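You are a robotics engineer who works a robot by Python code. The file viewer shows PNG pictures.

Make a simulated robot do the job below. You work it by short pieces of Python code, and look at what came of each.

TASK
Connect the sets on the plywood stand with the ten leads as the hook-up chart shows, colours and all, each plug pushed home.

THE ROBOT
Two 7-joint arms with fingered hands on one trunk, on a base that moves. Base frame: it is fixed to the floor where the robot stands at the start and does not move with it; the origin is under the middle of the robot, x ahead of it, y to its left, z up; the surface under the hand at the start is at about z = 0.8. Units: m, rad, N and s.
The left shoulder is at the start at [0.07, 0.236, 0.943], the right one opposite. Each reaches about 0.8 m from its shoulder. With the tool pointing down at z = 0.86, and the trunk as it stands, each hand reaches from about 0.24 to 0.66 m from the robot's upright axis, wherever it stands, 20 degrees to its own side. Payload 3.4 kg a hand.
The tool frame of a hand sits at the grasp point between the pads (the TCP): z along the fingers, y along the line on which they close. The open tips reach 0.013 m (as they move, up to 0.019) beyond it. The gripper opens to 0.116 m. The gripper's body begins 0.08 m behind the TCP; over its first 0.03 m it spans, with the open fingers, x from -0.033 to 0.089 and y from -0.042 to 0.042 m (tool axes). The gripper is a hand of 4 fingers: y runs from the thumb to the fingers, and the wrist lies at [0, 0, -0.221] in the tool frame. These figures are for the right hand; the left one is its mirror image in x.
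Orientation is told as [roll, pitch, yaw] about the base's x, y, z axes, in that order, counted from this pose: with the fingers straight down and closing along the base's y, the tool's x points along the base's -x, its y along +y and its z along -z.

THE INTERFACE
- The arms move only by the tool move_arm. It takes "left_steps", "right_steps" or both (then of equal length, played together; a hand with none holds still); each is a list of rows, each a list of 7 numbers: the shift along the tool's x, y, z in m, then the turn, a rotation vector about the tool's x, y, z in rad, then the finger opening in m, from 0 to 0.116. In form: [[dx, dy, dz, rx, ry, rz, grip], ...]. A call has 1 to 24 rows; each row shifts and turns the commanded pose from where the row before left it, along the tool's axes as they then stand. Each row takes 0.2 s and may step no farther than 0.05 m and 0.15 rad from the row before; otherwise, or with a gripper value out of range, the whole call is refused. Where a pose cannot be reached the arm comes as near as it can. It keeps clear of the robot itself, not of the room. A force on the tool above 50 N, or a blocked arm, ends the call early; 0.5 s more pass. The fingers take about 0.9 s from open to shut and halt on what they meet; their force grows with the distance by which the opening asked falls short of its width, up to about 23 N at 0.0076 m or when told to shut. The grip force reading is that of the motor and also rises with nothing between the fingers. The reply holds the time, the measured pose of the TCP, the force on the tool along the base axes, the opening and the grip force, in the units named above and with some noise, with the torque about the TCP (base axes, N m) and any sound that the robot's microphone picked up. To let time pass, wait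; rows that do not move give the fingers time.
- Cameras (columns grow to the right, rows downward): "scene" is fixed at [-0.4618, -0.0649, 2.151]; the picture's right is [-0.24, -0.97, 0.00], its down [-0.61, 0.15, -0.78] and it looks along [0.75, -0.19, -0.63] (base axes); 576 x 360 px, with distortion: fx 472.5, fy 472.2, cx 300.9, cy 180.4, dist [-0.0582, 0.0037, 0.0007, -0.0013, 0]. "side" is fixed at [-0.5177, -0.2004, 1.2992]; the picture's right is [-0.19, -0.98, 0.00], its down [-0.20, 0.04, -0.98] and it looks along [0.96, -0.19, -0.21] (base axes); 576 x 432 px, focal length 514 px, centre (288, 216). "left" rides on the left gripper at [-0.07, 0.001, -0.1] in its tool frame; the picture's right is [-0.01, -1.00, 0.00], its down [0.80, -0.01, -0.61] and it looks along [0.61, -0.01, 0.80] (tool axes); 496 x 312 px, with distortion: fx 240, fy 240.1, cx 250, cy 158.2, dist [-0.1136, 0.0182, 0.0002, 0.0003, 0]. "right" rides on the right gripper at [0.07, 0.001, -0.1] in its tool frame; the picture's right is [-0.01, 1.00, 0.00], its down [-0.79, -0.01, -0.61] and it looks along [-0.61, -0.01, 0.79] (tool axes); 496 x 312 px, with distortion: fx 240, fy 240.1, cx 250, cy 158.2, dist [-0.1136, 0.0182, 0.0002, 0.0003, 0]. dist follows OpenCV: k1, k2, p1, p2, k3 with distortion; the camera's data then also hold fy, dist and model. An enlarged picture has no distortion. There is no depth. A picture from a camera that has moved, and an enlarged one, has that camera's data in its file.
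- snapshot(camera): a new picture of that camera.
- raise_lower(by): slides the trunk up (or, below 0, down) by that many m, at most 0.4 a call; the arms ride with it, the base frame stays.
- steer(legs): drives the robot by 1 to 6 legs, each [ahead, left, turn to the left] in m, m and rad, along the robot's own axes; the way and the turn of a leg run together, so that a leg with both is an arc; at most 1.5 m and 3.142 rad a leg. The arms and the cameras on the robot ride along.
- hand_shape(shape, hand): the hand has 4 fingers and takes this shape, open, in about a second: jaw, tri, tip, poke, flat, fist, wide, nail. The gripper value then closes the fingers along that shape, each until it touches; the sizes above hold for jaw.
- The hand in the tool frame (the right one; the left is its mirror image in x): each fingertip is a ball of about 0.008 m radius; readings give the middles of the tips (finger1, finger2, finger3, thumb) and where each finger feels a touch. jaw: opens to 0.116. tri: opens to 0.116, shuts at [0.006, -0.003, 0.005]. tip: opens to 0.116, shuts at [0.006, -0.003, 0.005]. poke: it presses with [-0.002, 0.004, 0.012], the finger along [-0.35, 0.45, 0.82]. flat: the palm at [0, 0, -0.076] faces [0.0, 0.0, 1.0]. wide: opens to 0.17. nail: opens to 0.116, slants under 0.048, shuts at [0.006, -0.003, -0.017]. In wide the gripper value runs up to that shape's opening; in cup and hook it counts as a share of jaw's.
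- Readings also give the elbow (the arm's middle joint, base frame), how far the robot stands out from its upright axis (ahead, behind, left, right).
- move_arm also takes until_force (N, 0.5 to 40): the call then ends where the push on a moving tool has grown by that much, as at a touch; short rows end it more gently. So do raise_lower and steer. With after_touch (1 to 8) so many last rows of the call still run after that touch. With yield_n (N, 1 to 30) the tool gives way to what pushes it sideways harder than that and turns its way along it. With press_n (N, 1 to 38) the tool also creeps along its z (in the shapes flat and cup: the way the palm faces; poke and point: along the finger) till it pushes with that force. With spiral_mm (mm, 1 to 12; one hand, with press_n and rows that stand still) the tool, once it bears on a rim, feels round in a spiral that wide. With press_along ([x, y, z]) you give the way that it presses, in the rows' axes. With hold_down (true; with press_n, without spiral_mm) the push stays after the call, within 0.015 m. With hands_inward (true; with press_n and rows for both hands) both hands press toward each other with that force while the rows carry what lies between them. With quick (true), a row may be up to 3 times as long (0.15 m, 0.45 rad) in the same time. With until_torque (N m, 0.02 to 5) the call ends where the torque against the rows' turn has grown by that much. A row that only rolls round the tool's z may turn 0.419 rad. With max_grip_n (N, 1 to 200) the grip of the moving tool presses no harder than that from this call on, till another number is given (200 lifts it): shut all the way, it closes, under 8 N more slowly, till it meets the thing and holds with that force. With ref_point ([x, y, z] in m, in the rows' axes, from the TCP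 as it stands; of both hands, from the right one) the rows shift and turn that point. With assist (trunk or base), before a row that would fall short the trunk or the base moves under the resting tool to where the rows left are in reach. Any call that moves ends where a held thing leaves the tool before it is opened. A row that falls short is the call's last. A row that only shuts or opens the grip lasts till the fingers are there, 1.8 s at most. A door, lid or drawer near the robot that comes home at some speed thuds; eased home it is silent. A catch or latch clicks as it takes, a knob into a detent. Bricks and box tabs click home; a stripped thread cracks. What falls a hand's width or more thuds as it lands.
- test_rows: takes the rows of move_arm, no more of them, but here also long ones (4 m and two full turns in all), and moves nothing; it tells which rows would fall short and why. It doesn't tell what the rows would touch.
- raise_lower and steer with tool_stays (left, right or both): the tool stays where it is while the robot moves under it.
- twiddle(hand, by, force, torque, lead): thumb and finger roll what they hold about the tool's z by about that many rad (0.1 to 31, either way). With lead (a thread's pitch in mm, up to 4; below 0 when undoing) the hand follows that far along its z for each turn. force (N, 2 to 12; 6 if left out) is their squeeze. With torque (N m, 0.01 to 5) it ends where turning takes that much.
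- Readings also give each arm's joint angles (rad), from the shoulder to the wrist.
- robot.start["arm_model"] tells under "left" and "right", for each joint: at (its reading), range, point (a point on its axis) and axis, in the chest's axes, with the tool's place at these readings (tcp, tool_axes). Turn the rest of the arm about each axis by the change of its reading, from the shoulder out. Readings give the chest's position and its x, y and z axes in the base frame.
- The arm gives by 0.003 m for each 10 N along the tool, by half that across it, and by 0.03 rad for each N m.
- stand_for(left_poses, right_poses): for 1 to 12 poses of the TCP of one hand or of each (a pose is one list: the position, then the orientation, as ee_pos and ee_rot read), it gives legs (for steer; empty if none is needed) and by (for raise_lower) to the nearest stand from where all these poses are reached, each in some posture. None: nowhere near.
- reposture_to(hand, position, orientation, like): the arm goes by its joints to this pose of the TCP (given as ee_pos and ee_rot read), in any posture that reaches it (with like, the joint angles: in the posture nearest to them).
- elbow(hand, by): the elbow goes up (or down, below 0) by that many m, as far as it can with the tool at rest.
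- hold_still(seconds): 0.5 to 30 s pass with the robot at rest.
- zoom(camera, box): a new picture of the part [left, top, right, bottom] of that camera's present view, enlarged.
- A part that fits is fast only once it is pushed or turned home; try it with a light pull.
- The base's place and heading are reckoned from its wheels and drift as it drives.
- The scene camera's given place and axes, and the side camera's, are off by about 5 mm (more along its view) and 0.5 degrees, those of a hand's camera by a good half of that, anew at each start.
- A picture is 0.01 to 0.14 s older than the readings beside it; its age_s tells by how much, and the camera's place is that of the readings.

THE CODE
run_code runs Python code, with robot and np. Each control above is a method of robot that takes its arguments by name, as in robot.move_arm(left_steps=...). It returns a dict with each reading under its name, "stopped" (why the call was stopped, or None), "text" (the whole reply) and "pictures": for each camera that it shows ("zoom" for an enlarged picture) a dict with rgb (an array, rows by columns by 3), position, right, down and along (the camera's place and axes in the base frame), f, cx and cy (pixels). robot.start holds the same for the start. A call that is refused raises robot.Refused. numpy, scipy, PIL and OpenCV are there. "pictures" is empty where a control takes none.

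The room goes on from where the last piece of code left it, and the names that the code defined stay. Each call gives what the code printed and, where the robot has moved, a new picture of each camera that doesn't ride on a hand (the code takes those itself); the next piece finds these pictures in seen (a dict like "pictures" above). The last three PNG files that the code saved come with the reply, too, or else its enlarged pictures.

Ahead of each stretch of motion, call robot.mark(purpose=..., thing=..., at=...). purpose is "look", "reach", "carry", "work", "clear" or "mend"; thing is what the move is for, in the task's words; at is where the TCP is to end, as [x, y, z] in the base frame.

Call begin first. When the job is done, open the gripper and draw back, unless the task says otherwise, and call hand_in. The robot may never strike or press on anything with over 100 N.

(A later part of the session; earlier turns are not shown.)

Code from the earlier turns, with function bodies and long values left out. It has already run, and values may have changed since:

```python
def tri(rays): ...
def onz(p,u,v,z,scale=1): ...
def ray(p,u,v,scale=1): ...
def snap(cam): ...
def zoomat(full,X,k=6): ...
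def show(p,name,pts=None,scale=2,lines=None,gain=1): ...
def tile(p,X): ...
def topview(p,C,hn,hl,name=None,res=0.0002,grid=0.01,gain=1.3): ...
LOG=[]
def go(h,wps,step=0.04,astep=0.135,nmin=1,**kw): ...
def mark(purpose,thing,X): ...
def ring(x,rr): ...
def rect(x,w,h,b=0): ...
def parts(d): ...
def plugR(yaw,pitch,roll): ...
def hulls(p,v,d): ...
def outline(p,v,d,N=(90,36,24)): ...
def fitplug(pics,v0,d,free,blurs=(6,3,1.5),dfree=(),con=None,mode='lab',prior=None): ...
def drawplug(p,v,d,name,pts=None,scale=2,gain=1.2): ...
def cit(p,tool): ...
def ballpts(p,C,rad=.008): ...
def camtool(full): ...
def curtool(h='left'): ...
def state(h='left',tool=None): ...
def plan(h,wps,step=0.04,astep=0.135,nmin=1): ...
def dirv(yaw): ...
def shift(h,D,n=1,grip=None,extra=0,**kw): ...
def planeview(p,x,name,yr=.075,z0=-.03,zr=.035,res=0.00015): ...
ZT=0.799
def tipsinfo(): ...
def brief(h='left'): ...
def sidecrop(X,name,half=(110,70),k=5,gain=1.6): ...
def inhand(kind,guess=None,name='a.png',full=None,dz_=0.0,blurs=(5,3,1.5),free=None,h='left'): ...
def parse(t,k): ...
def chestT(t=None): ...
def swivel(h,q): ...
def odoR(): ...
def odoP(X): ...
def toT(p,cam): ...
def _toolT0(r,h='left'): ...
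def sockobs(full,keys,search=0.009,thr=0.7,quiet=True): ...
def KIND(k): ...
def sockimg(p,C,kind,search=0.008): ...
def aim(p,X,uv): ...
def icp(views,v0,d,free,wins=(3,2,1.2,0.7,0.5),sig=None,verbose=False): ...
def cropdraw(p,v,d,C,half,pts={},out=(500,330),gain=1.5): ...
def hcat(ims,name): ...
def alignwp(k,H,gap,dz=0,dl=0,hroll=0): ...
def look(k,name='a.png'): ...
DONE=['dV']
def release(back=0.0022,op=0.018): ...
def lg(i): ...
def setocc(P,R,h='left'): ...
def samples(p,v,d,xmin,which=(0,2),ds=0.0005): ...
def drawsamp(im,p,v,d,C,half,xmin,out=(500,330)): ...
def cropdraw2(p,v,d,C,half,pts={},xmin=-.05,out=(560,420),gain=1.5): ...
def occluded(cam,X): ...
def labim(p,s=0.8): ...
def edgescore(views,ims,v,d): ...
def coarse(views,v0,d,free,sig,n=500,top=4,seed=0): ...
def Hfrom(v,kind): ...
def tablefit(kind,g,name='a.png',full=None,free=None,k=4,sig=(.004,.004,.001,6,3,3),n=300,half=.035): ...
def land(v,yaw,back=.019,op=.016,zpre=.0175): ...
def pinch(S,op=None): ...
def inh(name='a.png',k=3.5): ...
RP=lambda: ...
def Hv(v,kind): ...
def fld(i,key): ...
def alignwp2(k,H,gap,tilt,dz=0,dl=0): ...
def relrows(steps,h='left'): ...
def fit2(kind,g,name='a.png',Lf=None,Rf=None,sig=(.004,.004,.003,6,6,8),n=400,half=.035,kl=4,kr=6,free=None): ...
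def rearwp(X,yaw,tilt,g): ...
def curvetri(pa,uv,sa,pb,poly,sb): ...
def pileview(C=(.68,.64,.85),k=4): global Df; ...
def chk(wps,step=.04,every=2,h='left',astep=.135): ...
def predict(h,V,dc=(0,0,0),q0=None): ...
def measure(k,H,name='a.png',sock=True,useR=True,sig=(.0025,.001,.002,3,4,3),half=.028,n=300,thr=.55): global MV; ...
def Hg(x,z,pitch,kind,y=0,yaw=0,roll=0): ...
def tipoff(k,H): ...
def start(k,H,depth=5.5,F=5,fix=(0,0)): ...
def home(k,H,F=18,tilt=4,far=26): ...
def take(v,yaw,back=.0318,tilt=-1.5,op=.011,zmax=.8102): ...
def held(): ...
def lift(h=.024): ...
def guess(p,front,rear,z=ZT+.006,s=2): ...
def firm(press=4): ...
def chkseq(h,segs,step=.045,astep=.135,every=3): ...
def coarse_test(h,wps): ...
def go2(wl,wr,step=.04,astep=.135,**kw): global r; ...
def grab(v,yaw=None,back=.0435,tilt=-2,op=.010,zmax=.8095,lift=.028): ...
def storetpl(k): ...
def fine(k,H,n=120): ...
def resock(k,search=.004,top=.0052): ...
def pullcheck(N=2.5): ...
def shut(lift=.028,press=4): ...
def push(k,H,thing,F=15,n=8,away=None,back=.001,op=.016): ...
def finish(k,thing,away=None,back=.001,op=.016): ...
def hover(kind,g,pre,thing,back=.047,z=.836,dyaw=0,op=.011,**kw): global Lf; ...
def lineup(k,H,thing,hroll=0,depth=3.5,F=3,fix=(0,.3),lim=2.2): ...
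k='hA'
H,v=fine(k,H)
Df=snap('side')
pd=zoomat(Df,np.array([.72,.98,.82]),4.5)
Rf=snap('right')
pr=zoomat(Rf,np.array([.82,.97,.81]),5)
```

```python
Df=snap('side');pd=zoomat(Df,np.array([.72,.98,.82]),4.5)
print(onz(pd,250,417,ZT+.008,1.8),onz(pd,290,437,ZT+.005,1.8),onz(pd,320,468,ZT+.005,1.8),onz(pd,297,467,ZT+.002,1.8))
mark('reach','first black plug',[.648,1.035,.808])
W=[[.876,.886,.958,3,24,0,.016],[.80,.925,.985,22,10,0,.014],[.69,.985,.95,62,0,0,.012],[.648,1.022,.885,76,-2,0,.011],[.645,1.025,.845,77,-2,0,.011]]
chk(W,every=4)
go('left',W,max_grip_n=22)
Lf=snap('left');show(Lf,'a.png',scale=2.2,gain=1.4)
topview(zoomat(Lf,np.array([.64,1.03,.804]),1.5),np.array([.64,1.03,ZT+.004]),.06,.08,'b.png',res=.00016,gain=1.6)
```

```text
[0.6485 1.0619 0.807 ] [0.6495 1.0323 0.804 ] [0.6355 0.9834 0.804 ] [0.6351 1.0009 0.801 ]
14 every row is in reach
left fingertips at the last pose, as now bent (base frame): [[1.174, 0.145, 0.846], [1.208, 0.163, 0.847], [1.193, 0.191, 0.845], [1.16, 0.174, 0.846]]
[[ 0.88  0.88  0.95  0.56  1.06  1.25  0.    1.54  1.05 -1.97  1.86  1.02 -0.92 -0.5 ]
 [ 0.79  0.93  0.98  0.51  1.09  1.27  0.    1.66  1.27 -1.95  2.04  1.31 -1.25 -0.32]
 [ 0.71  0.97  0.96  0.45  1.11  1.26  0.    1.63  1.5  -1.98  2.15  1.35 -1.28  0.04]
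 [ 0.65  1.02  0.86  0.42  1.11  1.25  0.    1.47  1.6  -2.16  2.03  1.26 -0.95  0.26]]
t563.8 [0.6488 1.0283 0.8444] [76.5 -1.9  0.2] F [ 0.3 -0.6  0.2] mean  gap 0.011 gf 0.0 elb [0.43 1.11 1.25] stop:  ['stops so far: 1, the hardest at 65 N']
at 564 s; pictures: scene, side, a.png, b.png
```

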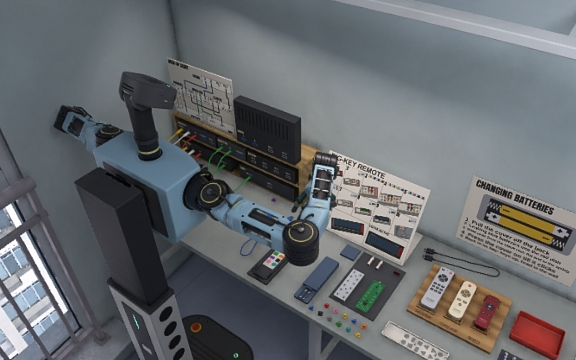

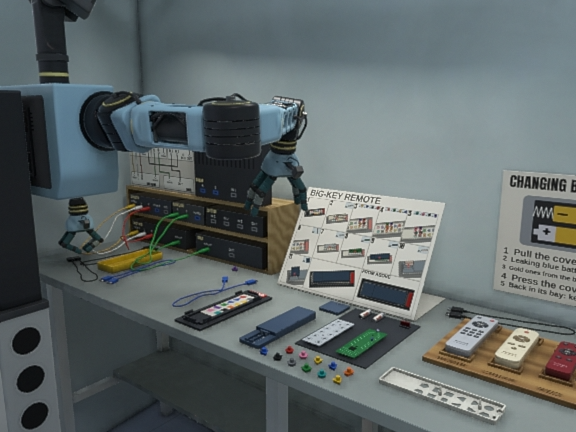

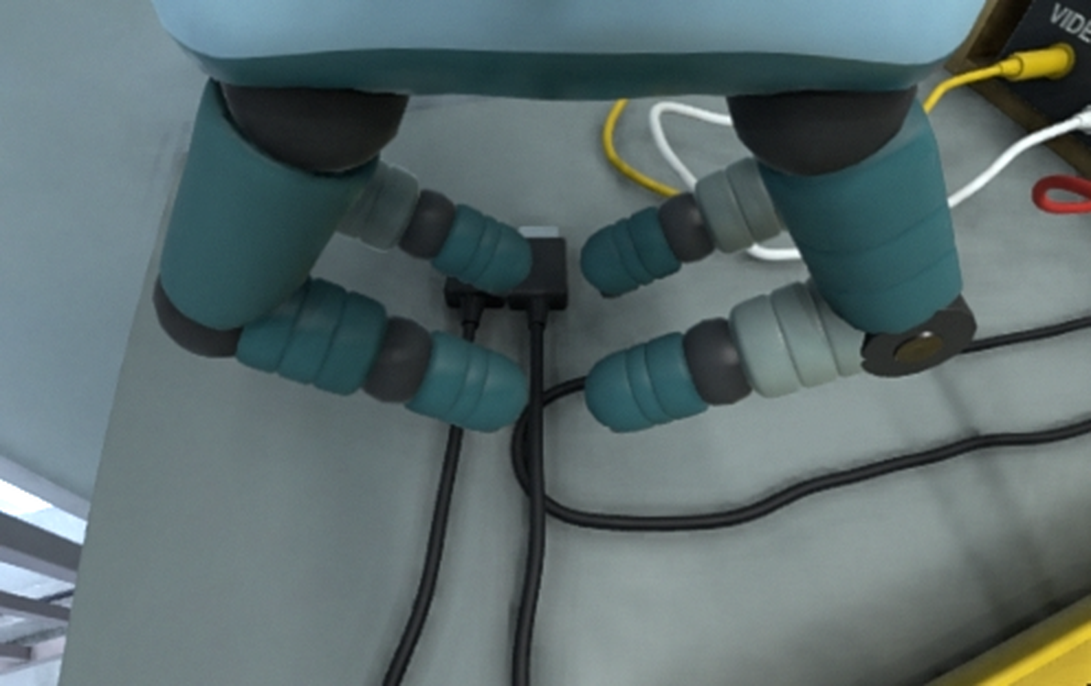

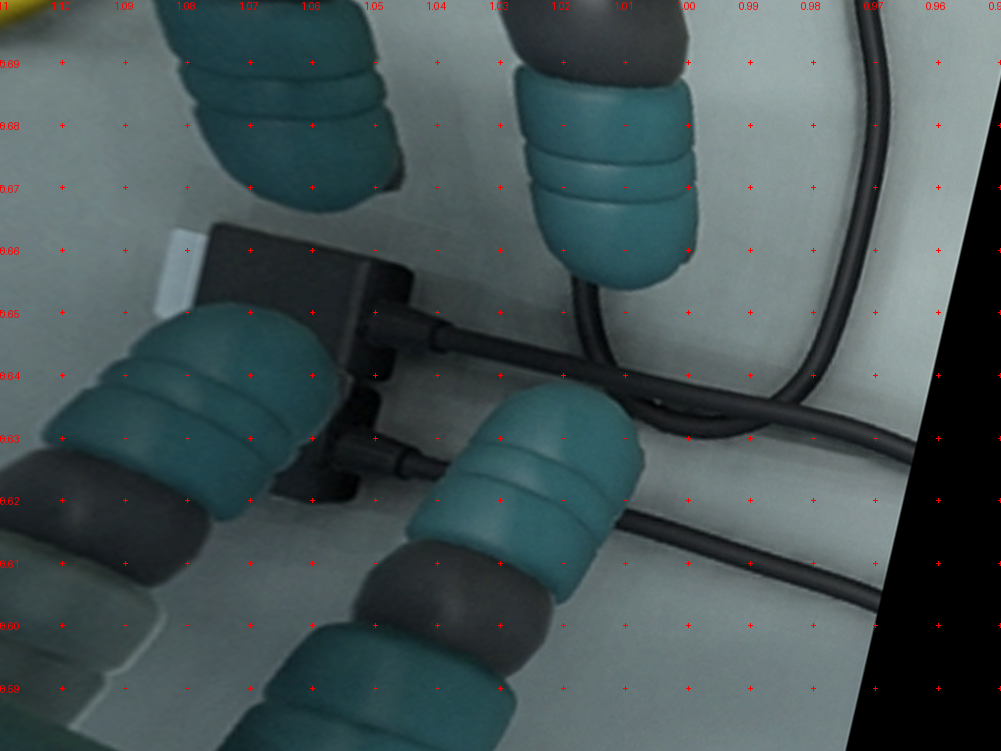

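```python
A=[[.655,1.018,.84,30,-14,0,.011],[.659,1.0175,.812,2,-18,0,.011]]
B=[[.68,1.015,.83,2,-18,0,0],[.665,1.0,.93,5,-18,0,0],[.65,.985,1.05,15,-20,0,0],[.65,.96,1.155,30,-22,0,0],[.645,.80,1.16,65,-18,0,0],[.70,.65,1.155,88,-10,0,0],[.845,.61,1.14,92,-10,0,0]]
chkseq('left',[A,B],every=2);coarse_test('left',A+B)
```

```text
31
[[  0.65   1.03   0.84  72.82  -3.12   0.43   1.1    1.25   0.     1.32   1.55  -2.07   1.94   1.31  -0.88   0.15]
 [  0.65   1.02   0.84  58.05  -7.57   0.44   1.1    1.25   0.     1.33   1.53  -2.06   1.89   1.45  -0.91  -0.22]
 [  0.65   1.02   0.84  43.09 -11.34   0.45   1.1    1.24   0.     1.33   1.49  -2.06   1.83   1.54  -0.97  -0.53]
 [  0.66   1.02   0.84  27.97 -14.35   0.46   1.1    1.24   0.     1.33   1.43  -2.06   1.77   1.58  -1.05  -0.8 ]
 [  0.66   1.02   0.83  12.71 -16.6    0.48   1.09   1.23   0.     1.32   1.35  -2.08   1.71   1.57  -1.08  -1.03]
 [  0.68   1.02   0.83   2.   -18.     0.51   1.08   1.23   0.     1.33   1.26  -2.07   1.63   1.57  -1.15  -1.19]
 [  0.67   1.     0.92   4.4  -18.     0.46   1.1    1.25   0.     1.51   1.47  -2.     1.91   1.55  -1.39  -1.08]
 [  0.65   0.99   1.    10.26 -19.01   0.42   1.1    1.26   0.     1.66   1.61  -1.88   2.07   1.66  -1.65  -0.95]
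 [  0.65   0.98   1.09  19.13 -20.76   0.42   1.11   1.27   0.     1.8    1.63  -1.73   2.11   1.86  -1.89  -0.73]
 [  0.65   0.96   1.16  31.94 -21.98   0.43   1.1    1.28   0.     1.48   1.58  -1.21   2.09   2.08  -1.98  -0.39]
 [  0.65   0.89   1.16  47.3  -20.74   0.44   1.1    1.28   0.     1.5    1.53  -1.19   2.23   2.14  -1.82   0.06]
 [  0.65   0.81   1.16  62.55 -18.44   0.49   1.09   1.28   0.     1.54   1.34  -1.18   2.36   2.1   -1.65   0.6 ]
 [  0.66   0.73   1.16  76.83 -14.2    0.58   1.04   1.28   0.     1.6    0.96  -1.25   2.33   1.93  -1.58   1.17]
 [  0.7    0.65   1.16  87.85 -10.01   0.65   0.96   1.3    0.     1.67   0.59  -1.37   2.07   1.79  -1.58   1.46]
 [  0.78   0.62   1.15  91.34 -10.     0.67   0.91   1.3    0.     1.66   0.39  -1.42   1.69   1.72  -1.57   1.32]
 [  0.85   0.61   1.14  92.   -10.     0.68   0.88   1.29   0.     1.65   0.26  -1.45   1.35   1.69  -1.57   1.13]]
every row is in reach
left fingertips at the last pose, as now bent (base frame): [[0.992, -0.279, 1.149], [1.02, -0.254, 1.142], [1.002, -0.234, 1.142], [0.974, -0.259, 1.148]]
at 564 s; pictures: scene, side
```

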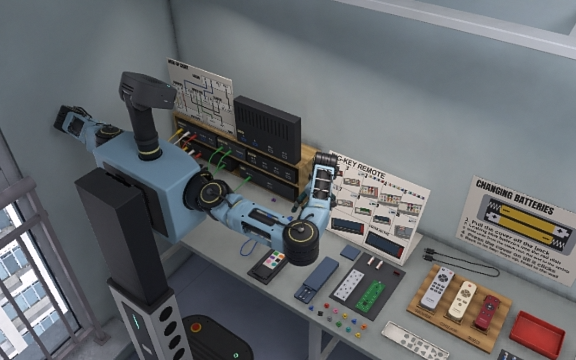

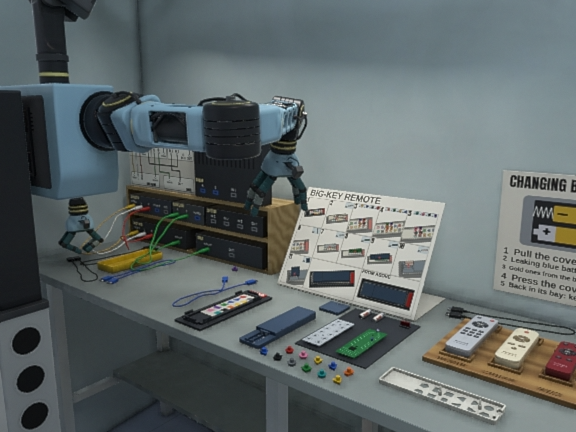

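```python
mark('reach','black lead lying beside the tray',[.661,1.0165,.808])
go('left',[[.656,1.020,.842,35,-12,0,.011],[.661,1.0165,.826,0,-18,0,.011]],step=.02)
Lf=snap('left');show(Lf,'a.png',scale=2.2,gain=1.4)
topview(zoomat(Lf,np.array([.66,1.015,.804]),2),np.array([.66,1.015,ZT+.002]),.05,.05,'b.png',res=.00014,gain=1.6)
```

```text
t566.7 [0.6587 1.0121 0.8262] [  0.4 -17.8  -0.1] F [ 0.5 -0.  -0.9] mean  gap 0.011 gf 0.0 elb [0.49 1.09 1.24] stop:  ['stops so far: 1, the hardest at 65 N']
at 567 s; pictures: scene, side, a.png, b.png
```

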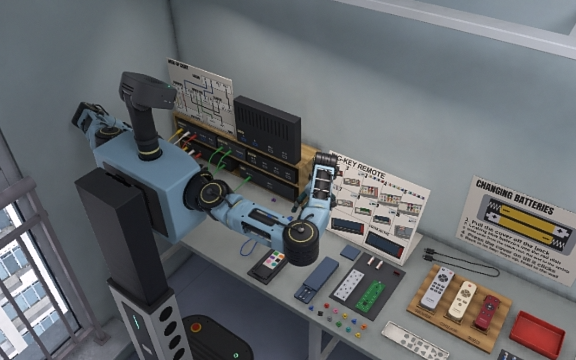

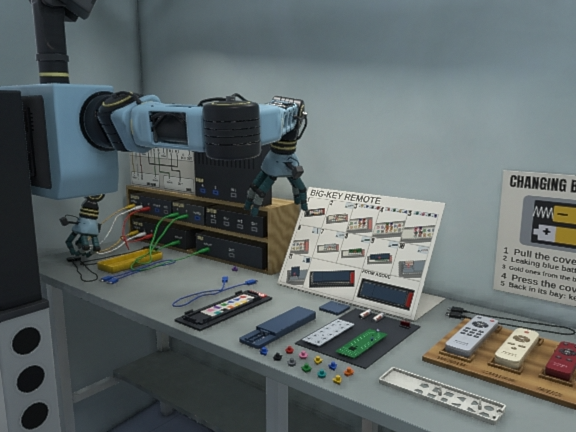

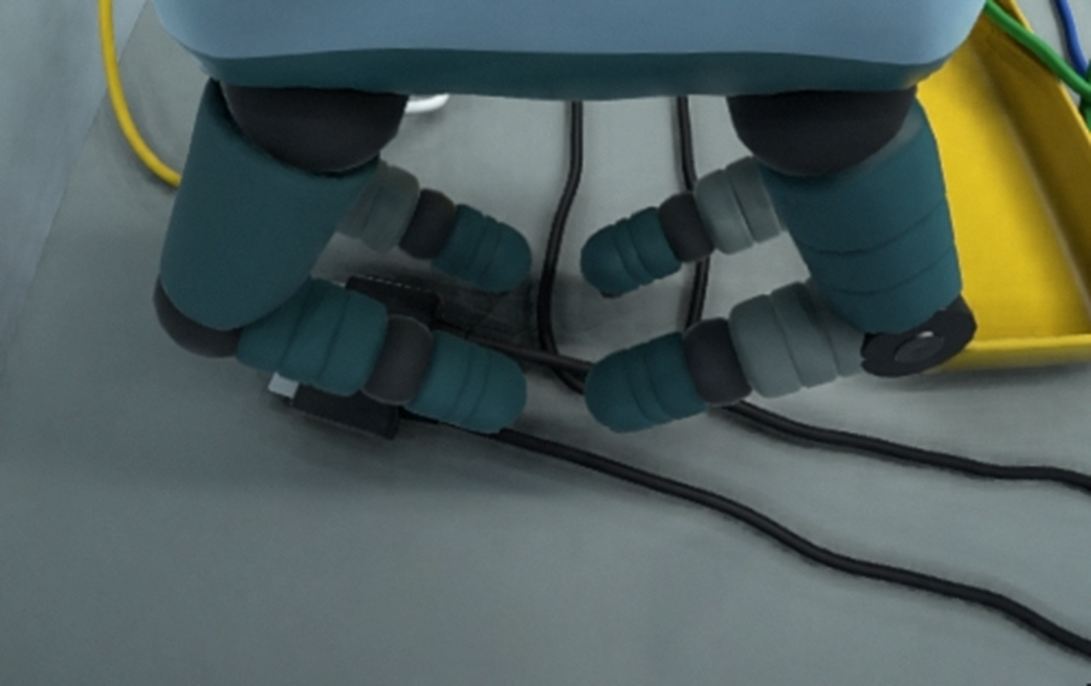

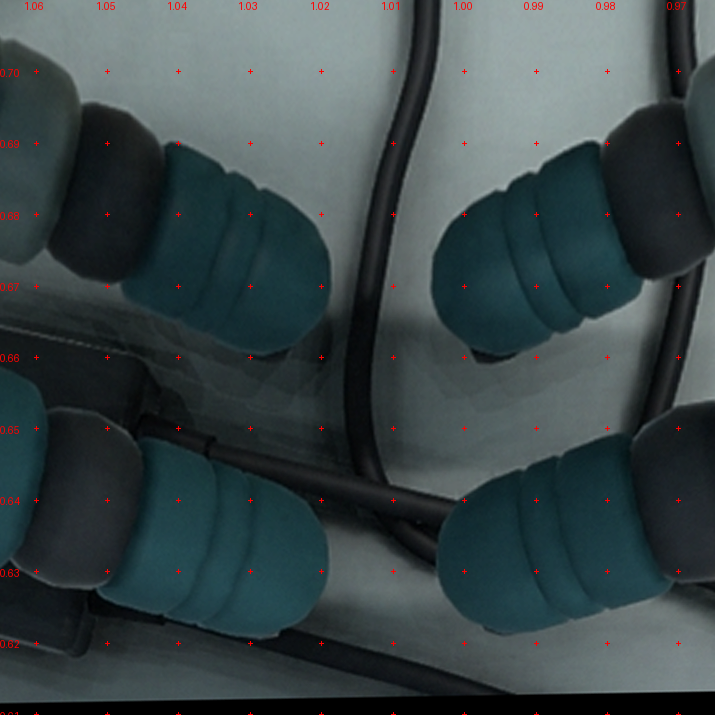

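```python
pinch([.6615,1.0143]);tipsinfo()
if state()[0][2]<.8102:
    shift('left',[0,0,0],n=1,grip=0,press_n=3,max_grip_n=22,extra=2)
    mark('carry','black lead lying beside the tray',[.58,.62,.815])
    go('left',[[.675,1.014,.816,0,-18,0,0],[.686,1.012,.84,0,-18,0,0]],step=.012)
Lf=snap('left');show(Lf,'a.png',scale=2.2,gain=1.4)
```

```text
t568.8 [0.6622 1.0141 0.8076] [  0.3 -17.6  -0.3] F [ 0.3 -0.6  0.7] mean  gap 0.0109 gf 0.0 elb [0.5  1.09 1.23] stop: stopped in row 8 (left hand): the force on the tool changed by as much as was asked; the c ['stops so far: 1, the hardest at 65 N']
   tips [[-0.0189, 0.0132, -0.0182], [0.0193, 0.014, -0.0166], [0.0196, -0.0139, -0.0174], [-0.0193, -0.0137, -0.0168]] touch [None, [0.0233, 0.0116, -0.0079], None, None]
t570.1 [0.6608 1.0135 0.8075] [  0.3 -17.7  -0.2] F [0.5 0.7 1.3] mean [0.  0.1 1.5] gap 0.0002 gf 21.6 elb [0.5  1.09 1.23] stop:  ['stops so far: 1, the hardest at 65 N']
t571.6 [0.687  1.0128 0.8394] [ -0.3 -18.1   0.3] F [0.1 0.1 0.4] mean  gap 0.0002 gf 21.7 elb [0.51 1.09 1.23] stop:  ['stops so far: 1, the hardest at 65 N']
at 572 s; pictures: scene, side, a.png
```

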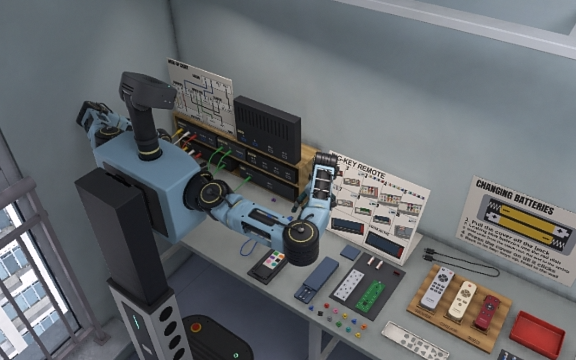

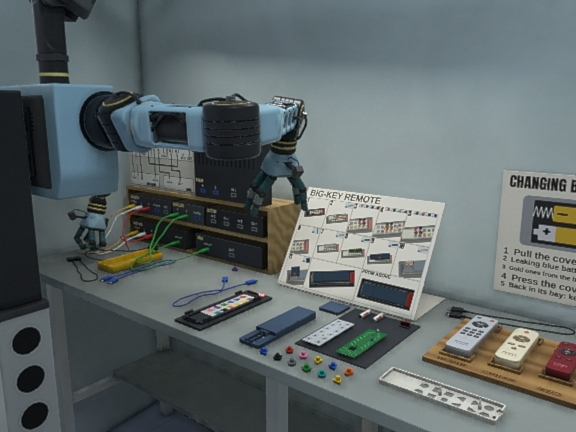

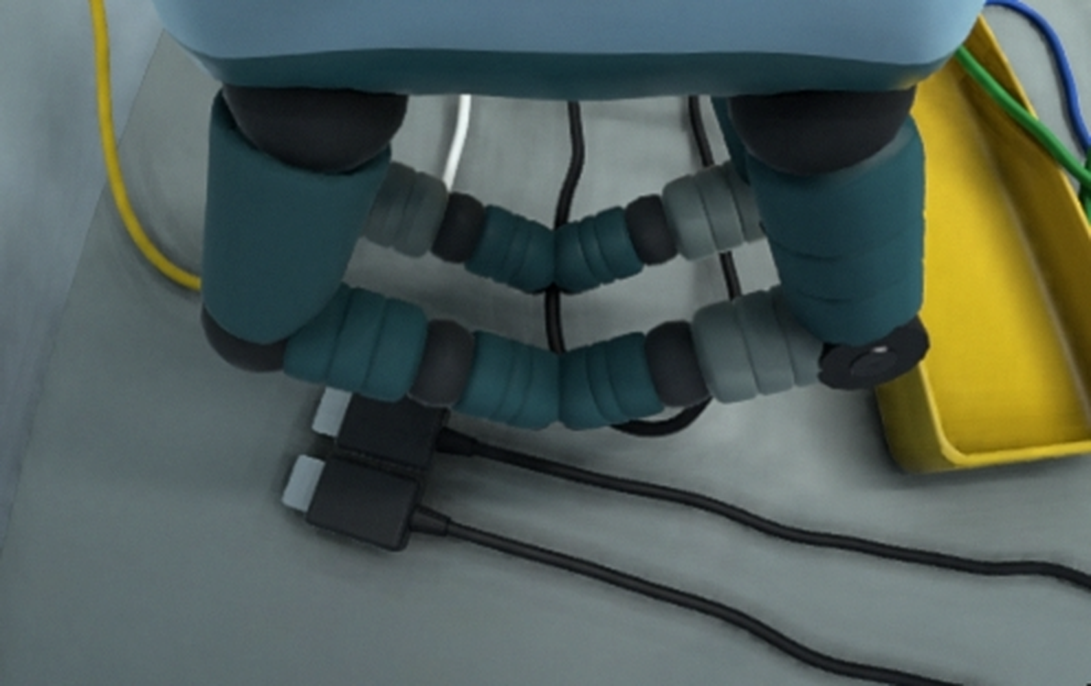

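```python
W=[[.645,1.005,.875,2,-18,0,0],[.615,1.0,.96,5,-20,0,0],[.63,.995,1.06,12,-22,0,0],[.645,.985,1.155,22,-22,0,0]]
chk(W,every=3)
go('left',W,step=.025)
Df=snap('side');show(zoomat(Df,np.array([.68,.96,.96]),2.8),'a.png',scale=1.8,gain=1.4)
```

```text
10 every row is in reach
left fingertips at the last pose, as now bent (base frame): [[1.137, 0.165, 1.172], [1.168, 0.149, 1.157], [1.173, 0.159, 1.157], [1.142, 0.174, 1.172]]
[[ 0.67  1.01  0.85  0.49  1.09  1.24  0.    1.39  1.33 -2.07  1.74  1.53 -1.2  -1.17]
 [ 0.62  1.    0.95  0.4   1.1   1.26  0.    1.55  1.68 -1.97  2.12  1.52 -1.51 -1.07]
 [ 0.63  0.99  1.06  0.4   1.11  1.26  0.    1.73  1.7  -1.75  2.14  1.77 -1.86 -0.91]
 [ 0.64  0.98  1.16  0.41  1.1   1.3   0.    0.59  1.69 -0.38  2.05  2.06 -1.97 -0.69]]
t575.4 [0.6449 0.9847 1.1557] [ 22.1 -22.2   0. ] F [ 0.1  0.6 -0.1] mean  gap 0.0002 gf 21.8 elb [0.42 1.11 1.29] stop:  ['stops so far: 1, the hardest at 65 N']
at 577 s; pictures: scene, side, a.png
```

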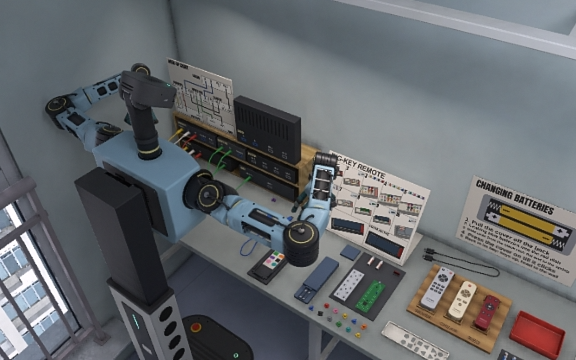

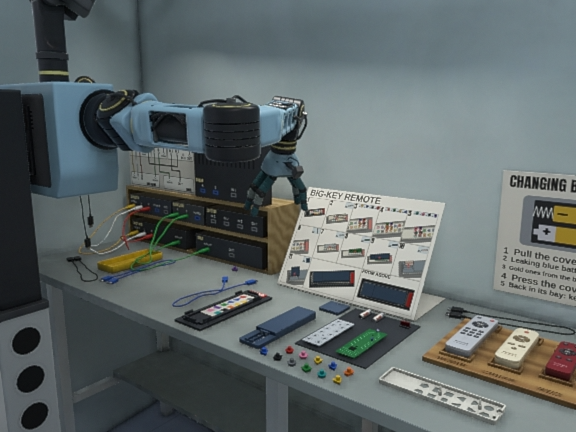

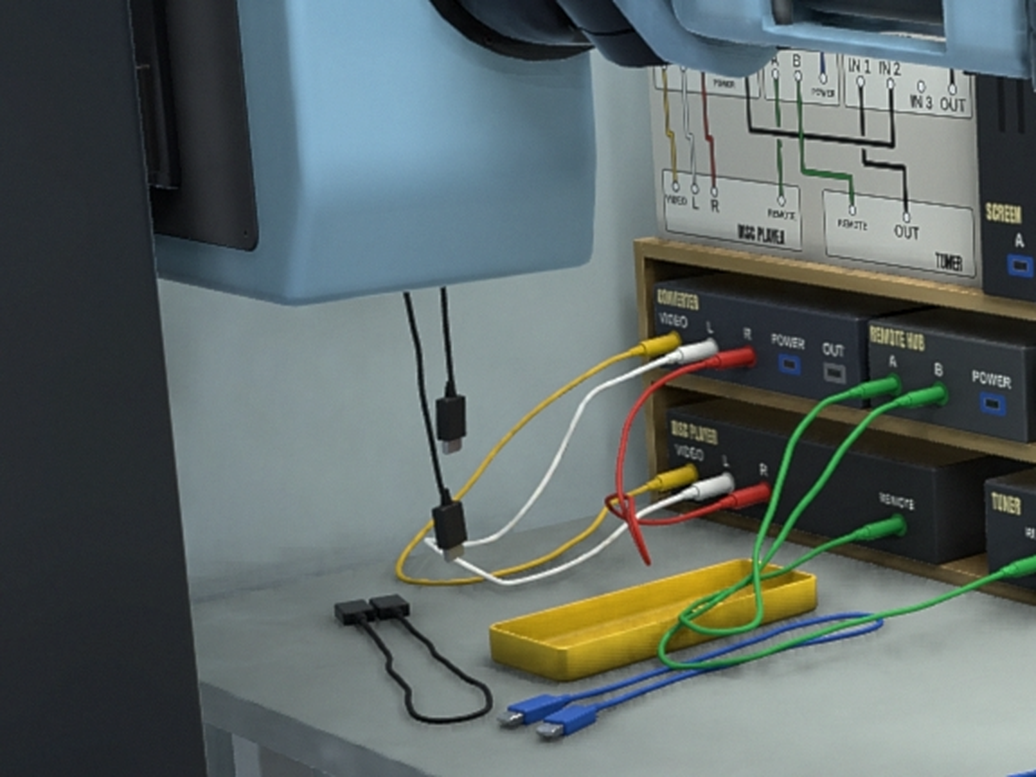

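```python
W=[[.635,.82,1.162,55,-20,0,0],[.69,.66,1.155,85,-12,0,0],[.80,.61,1.145,92,-10,0,0],[.845,.605,1.132,92,-10,0,0]]
chk(W,every=4)
go('left',W,step=.028)
Df=snap('side');show(zoomat(Df,np.array([.82,.62,.93]),3),'a.png',scale=1.6,gain=1.4)
Rf=snap('right');show(Rf,'b.png',scale=2.2,gain=1.4)
```

```text
15 every row is in reach
left fingertips at the last pose, as now bent (base frame): [[0.988, -0.275, 1.142], [1.015, -0.25, 1.134], [1.008, -0.242, 1.134], [0.981, -0.267, 1.142]]
[[ 0.64  0.97  1.16  0.42  1.11  1.29  0.    0.91  1.63 -0.66  2.1   2.07 -1.98 -0.54]
 [ 0.64  0.83  1.16  0.49  1.09  1.24  0.    1.    1.29 -0.64  2.37  2.08 -1.8   0.49]
 [ 0.67  0.69  1.16  0.63  0.99  1.22  0.    1.28  0.66 -0.98  2.25  1.7  -1.8   1.37]
 [ 0.79  0.61  1.15  0.68  0.89  1.24  0.    1.41  0.29 -1.16  1.63  1.48 -1.78  1.31]]
t582.7 [0.8445 0.6071 1.1336] [91.9 -9.9 -0.1] F [-0.7 -1.4  0.4] mean  gap 0.0002 gf 21.8 elb [0.68 0.87 1.26] stop:  ['stops so far: 1, the hardest at 65 N']
at 585 s; pictures: scene, side, a.png, b.png
```

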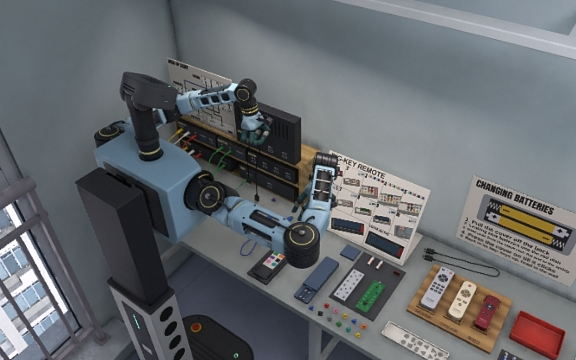

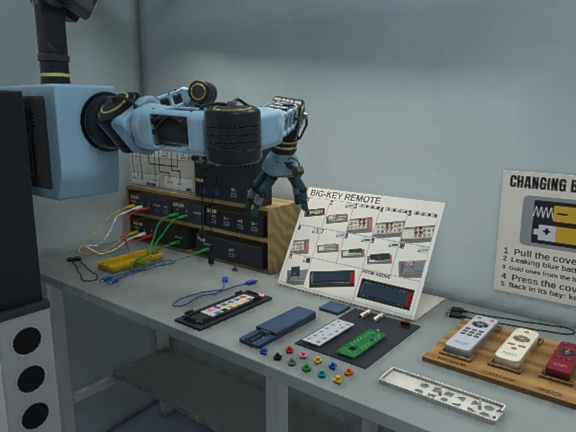

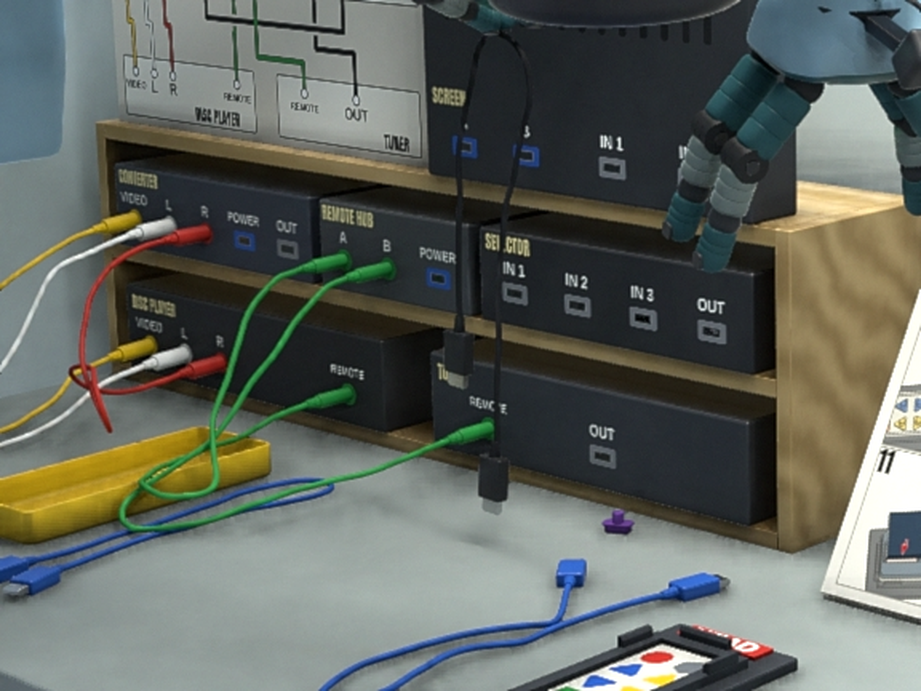

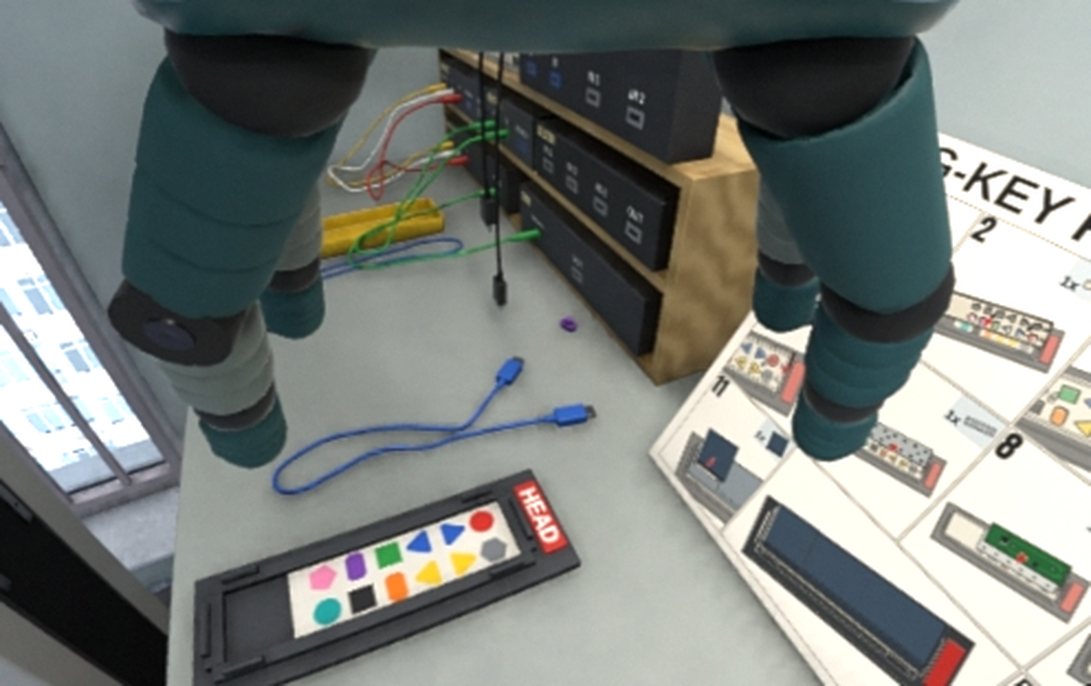

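```python
pd=zoomat(Df,np.array([.82,.62,.93]),3)
Xl,e1=tri([ray(pd,492,513,1.6),ray(Rf,502,306,2.2)]);Xs,e2=tri([ray(pd,458,388,1.6),ray(Rf,490,229,2.2)]);print(Xl,e1,Xs,e2)
p=state()[0];zl=p[2]-(Xl[2]-ZT);zs=p[2]-(Xs[2]-ZT);print(zl,zs)
W=[[.846,.600,zl-.003,92,-10,0,0],[.822,.615,(zl+zs)/2,92,-10,0,0],[.79,.638,zs-.004,92,-10,0,0],[.725,.64,zs-.07,92,-10,0,0],[.645,.635,.885,92,-10,0,0],[.588,.63,.816,92,-10,0,0]]
go('left',W,step=.022)
Rf=snap('right');show(Rf,'b.png',scale=2.2,gain=1.4)
Df=snap('side');show(zoomat(Df,np.array([.72,.62,.82]),3.6),'a.png',scale=1.8,gain=1.3)
```

```text
[0.8489 0.6249 0.8134] [0.0022462368430811543, 0.002246236843081129] [0.8514 0.6585 0.8906] [0.0009677342880888639, 0.0009677342880891697]
1.1192868356890893 1.042143924811192
t589.6 [0.5894 0.6296 0.8154] [ 92.1 -10.2   0. ] F [-1.   0.4 -0.2] mean  gap 0.0002 gf 22.0 elb [0.59 0.94 1.09] stop:  ['stops so far: 1, the hardest at 65 N']
at 590 s; pictures: scene, side, b.png, a.png
```

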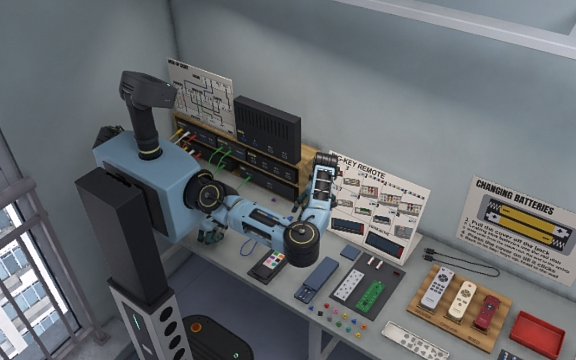

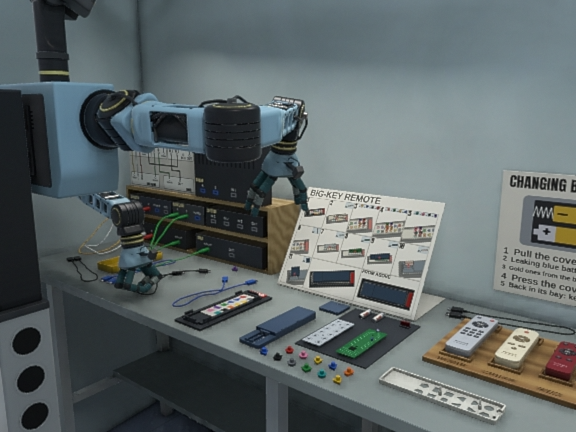

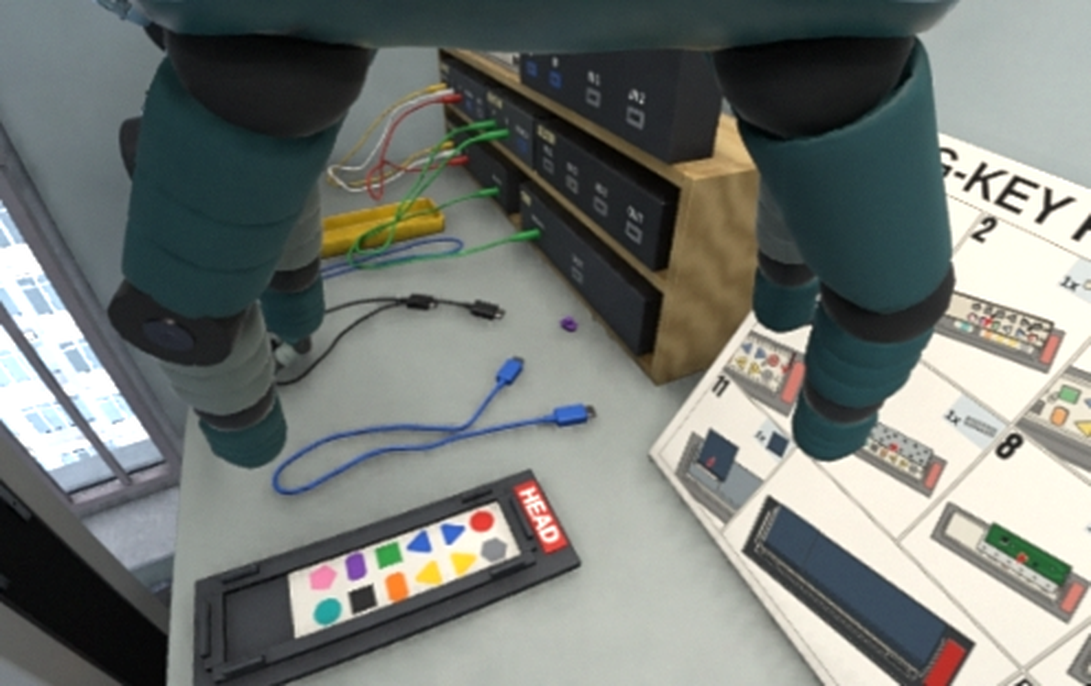

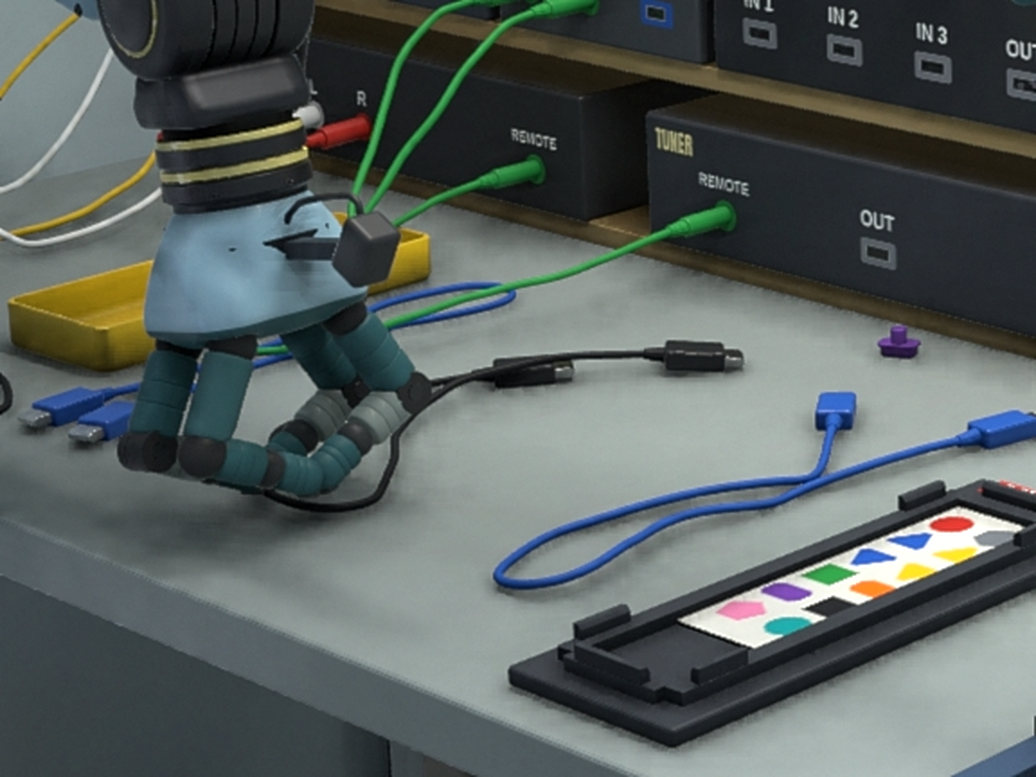

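```python
pr=zoomat(Rf,np.array([.76,.64,.81]),4);show(pr,'a.png',scale=2,gain=1.4)
topview(pr,np.array([.75,.64,ZT+.005]),.11,.07,'b.png',res=.00025,gain=1.5)
Lf=snap('left');show(Lf,'c.png',scale=2,gain=1.3)
```

```text
at 590 s; pictures: a.png, b.png, c.png
```

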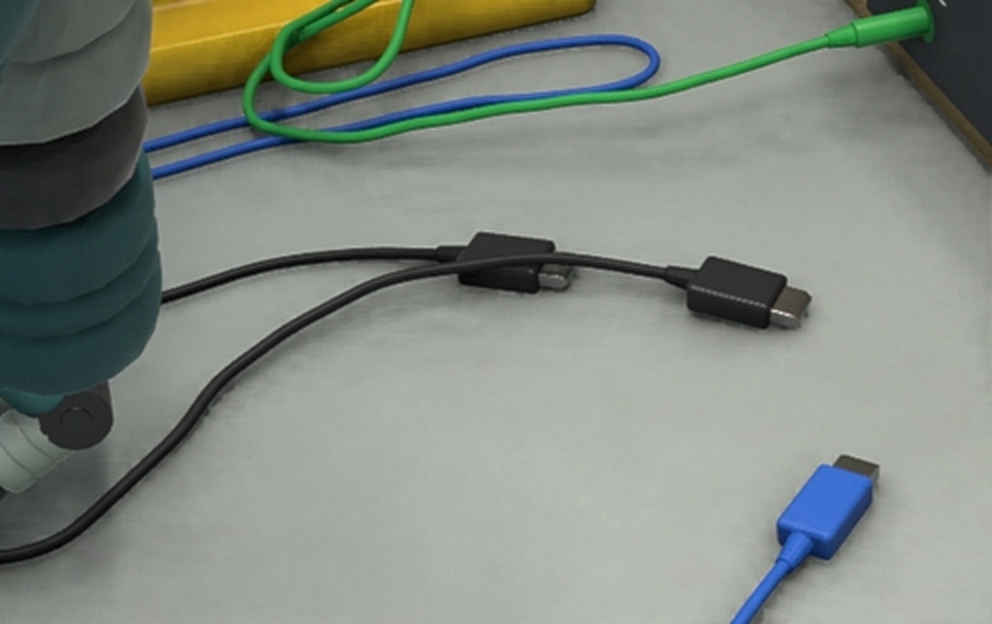

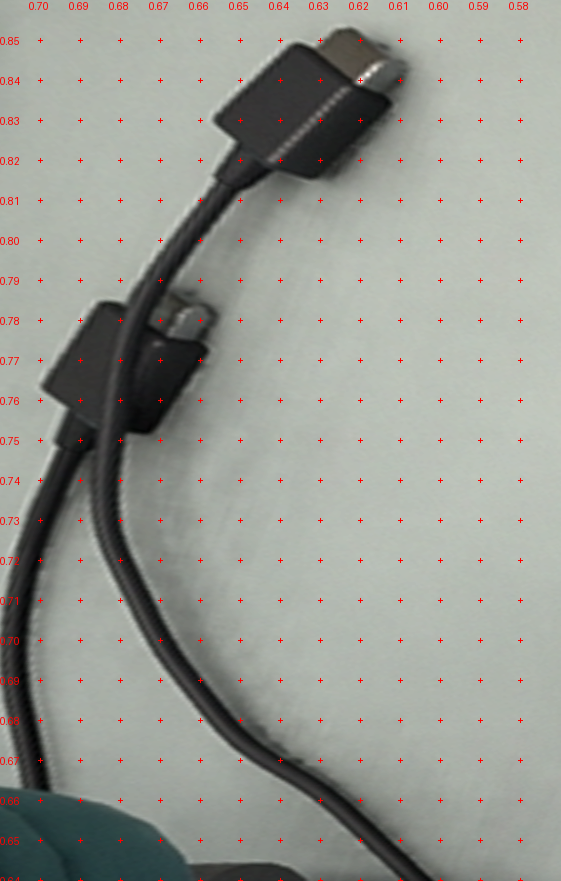

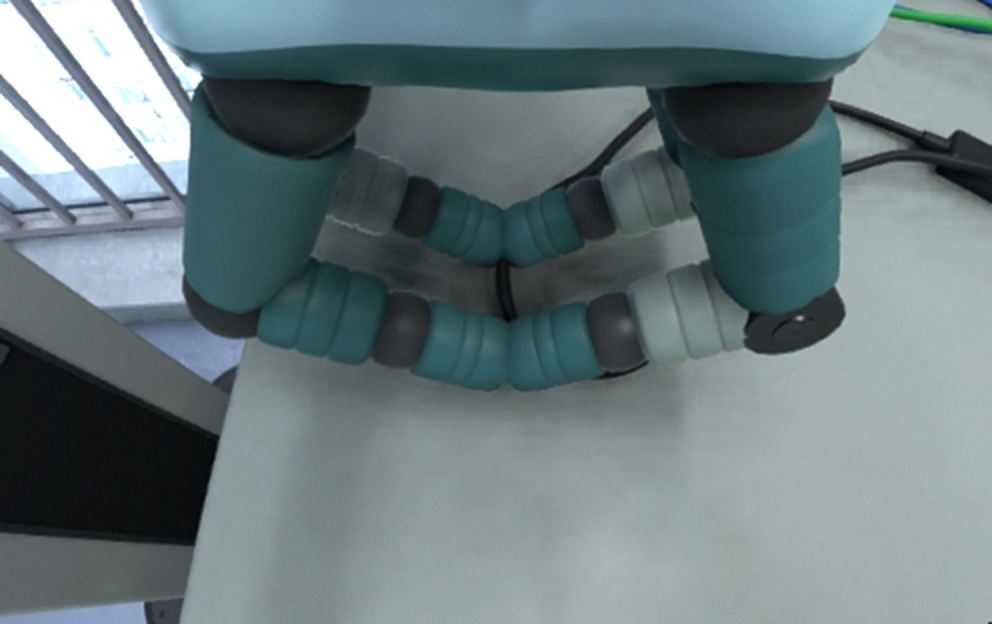

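```python
go('left',[[.538,.628,.816,88,-10,0,0]],step=.014)
Rf=snap('right');pr=zoomat(Rf,np.array([.75,.64,.81]),4);show(pr,'a.png',scale=2,gain=1.4)
topview(pr,np.array([.75,.64,ZT+.005]),.11,.07,'b.png',res=.00025,gain=1.5)
```

```text
t591.1 [0.5396 0.6275 0.8157] [87.8 -9.9  0.1] F [-0.6 -0.5 -0.3] mean  gap 0.0002 gf 22.2 elb [0.57 0.94 1.08] stop:  ['stops so far: 1, the hardest at 65 N']
at 591 s; pictures: scene, side, a.png, b.png
```

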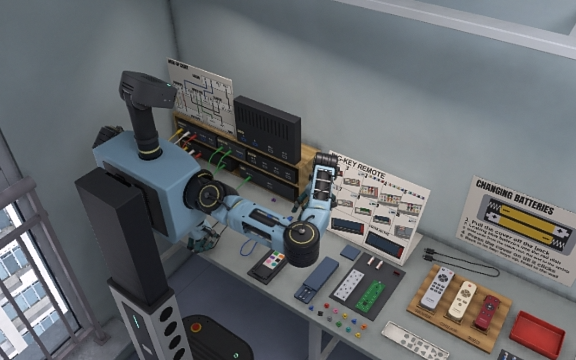

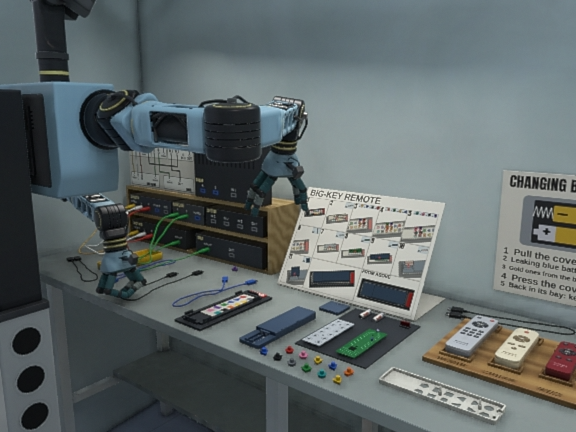

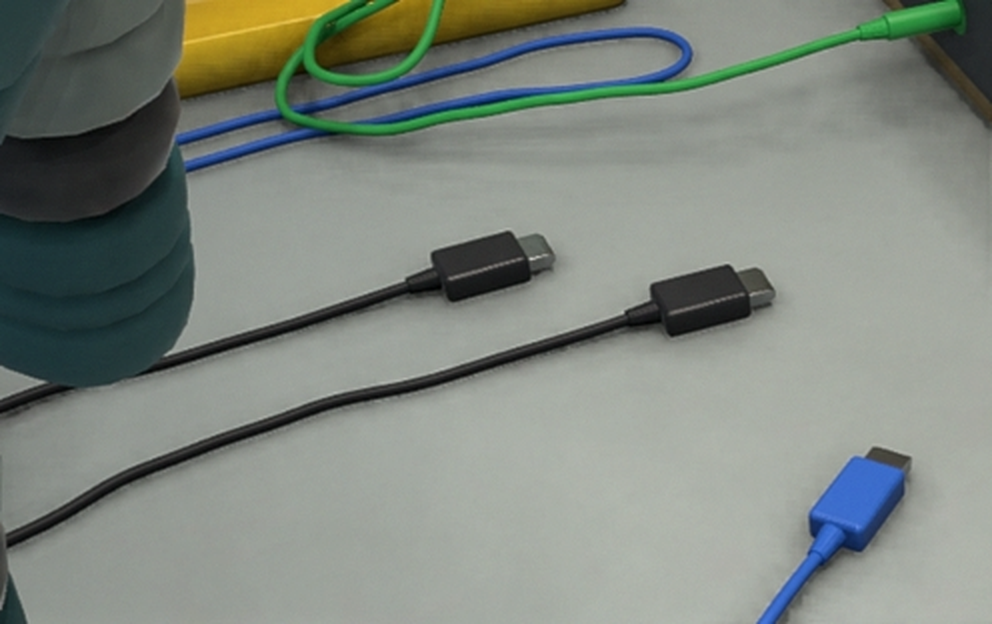

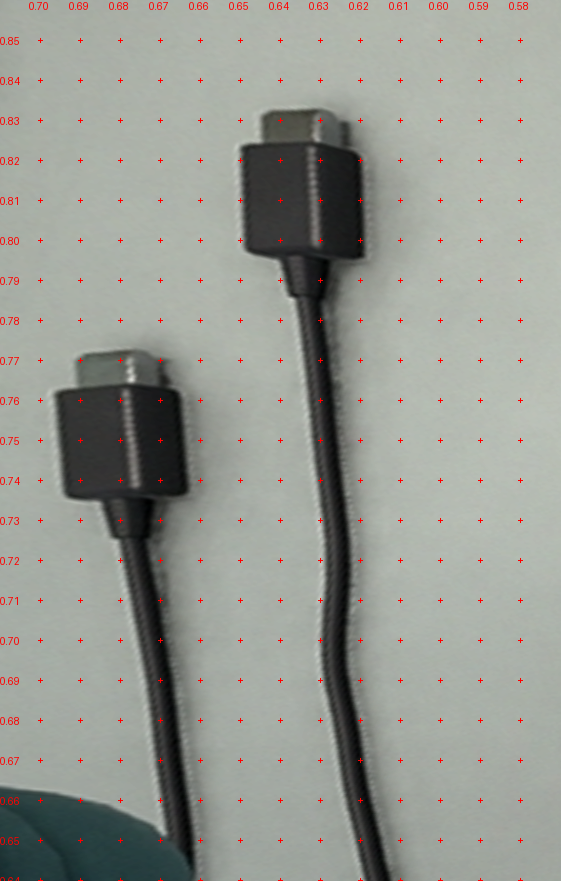

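```python
mark('clear','black lead',[.55,.63,.85])
shift('left',[0,0,-.004],n=1,grip=.016,quiet=True)
v=hover('hdmi',[.823,.634,3.],[[.54,.629,.838,86,-9,0,.016],[.62,.63,.868,55,-5,0,.013],[.73,.632,.868,12,-2,0,.011]],'first black plug')
show(zoomat(Lf,v[:3]-[.015,0,0],4),'c.png',scale=2,gain=1.8)
```

```text
t595.2 [0.7738 0.6266 0.8363] [ 2.9 -2.2  0. ] F [1.  0.2 0.1] mean  gap 0.0117 gf 0.0 elb [0.66 0.89 1.16] stop:  ['stops so far: 1, the hardest at 65 N']
on table [0.8155 0.6331 0.8045 1.5306 0.     0.    ] [(114, 0.05, -0.02)] 0.6
at 595 s; pictures: scene, side, b.png, a.png, c.png
```

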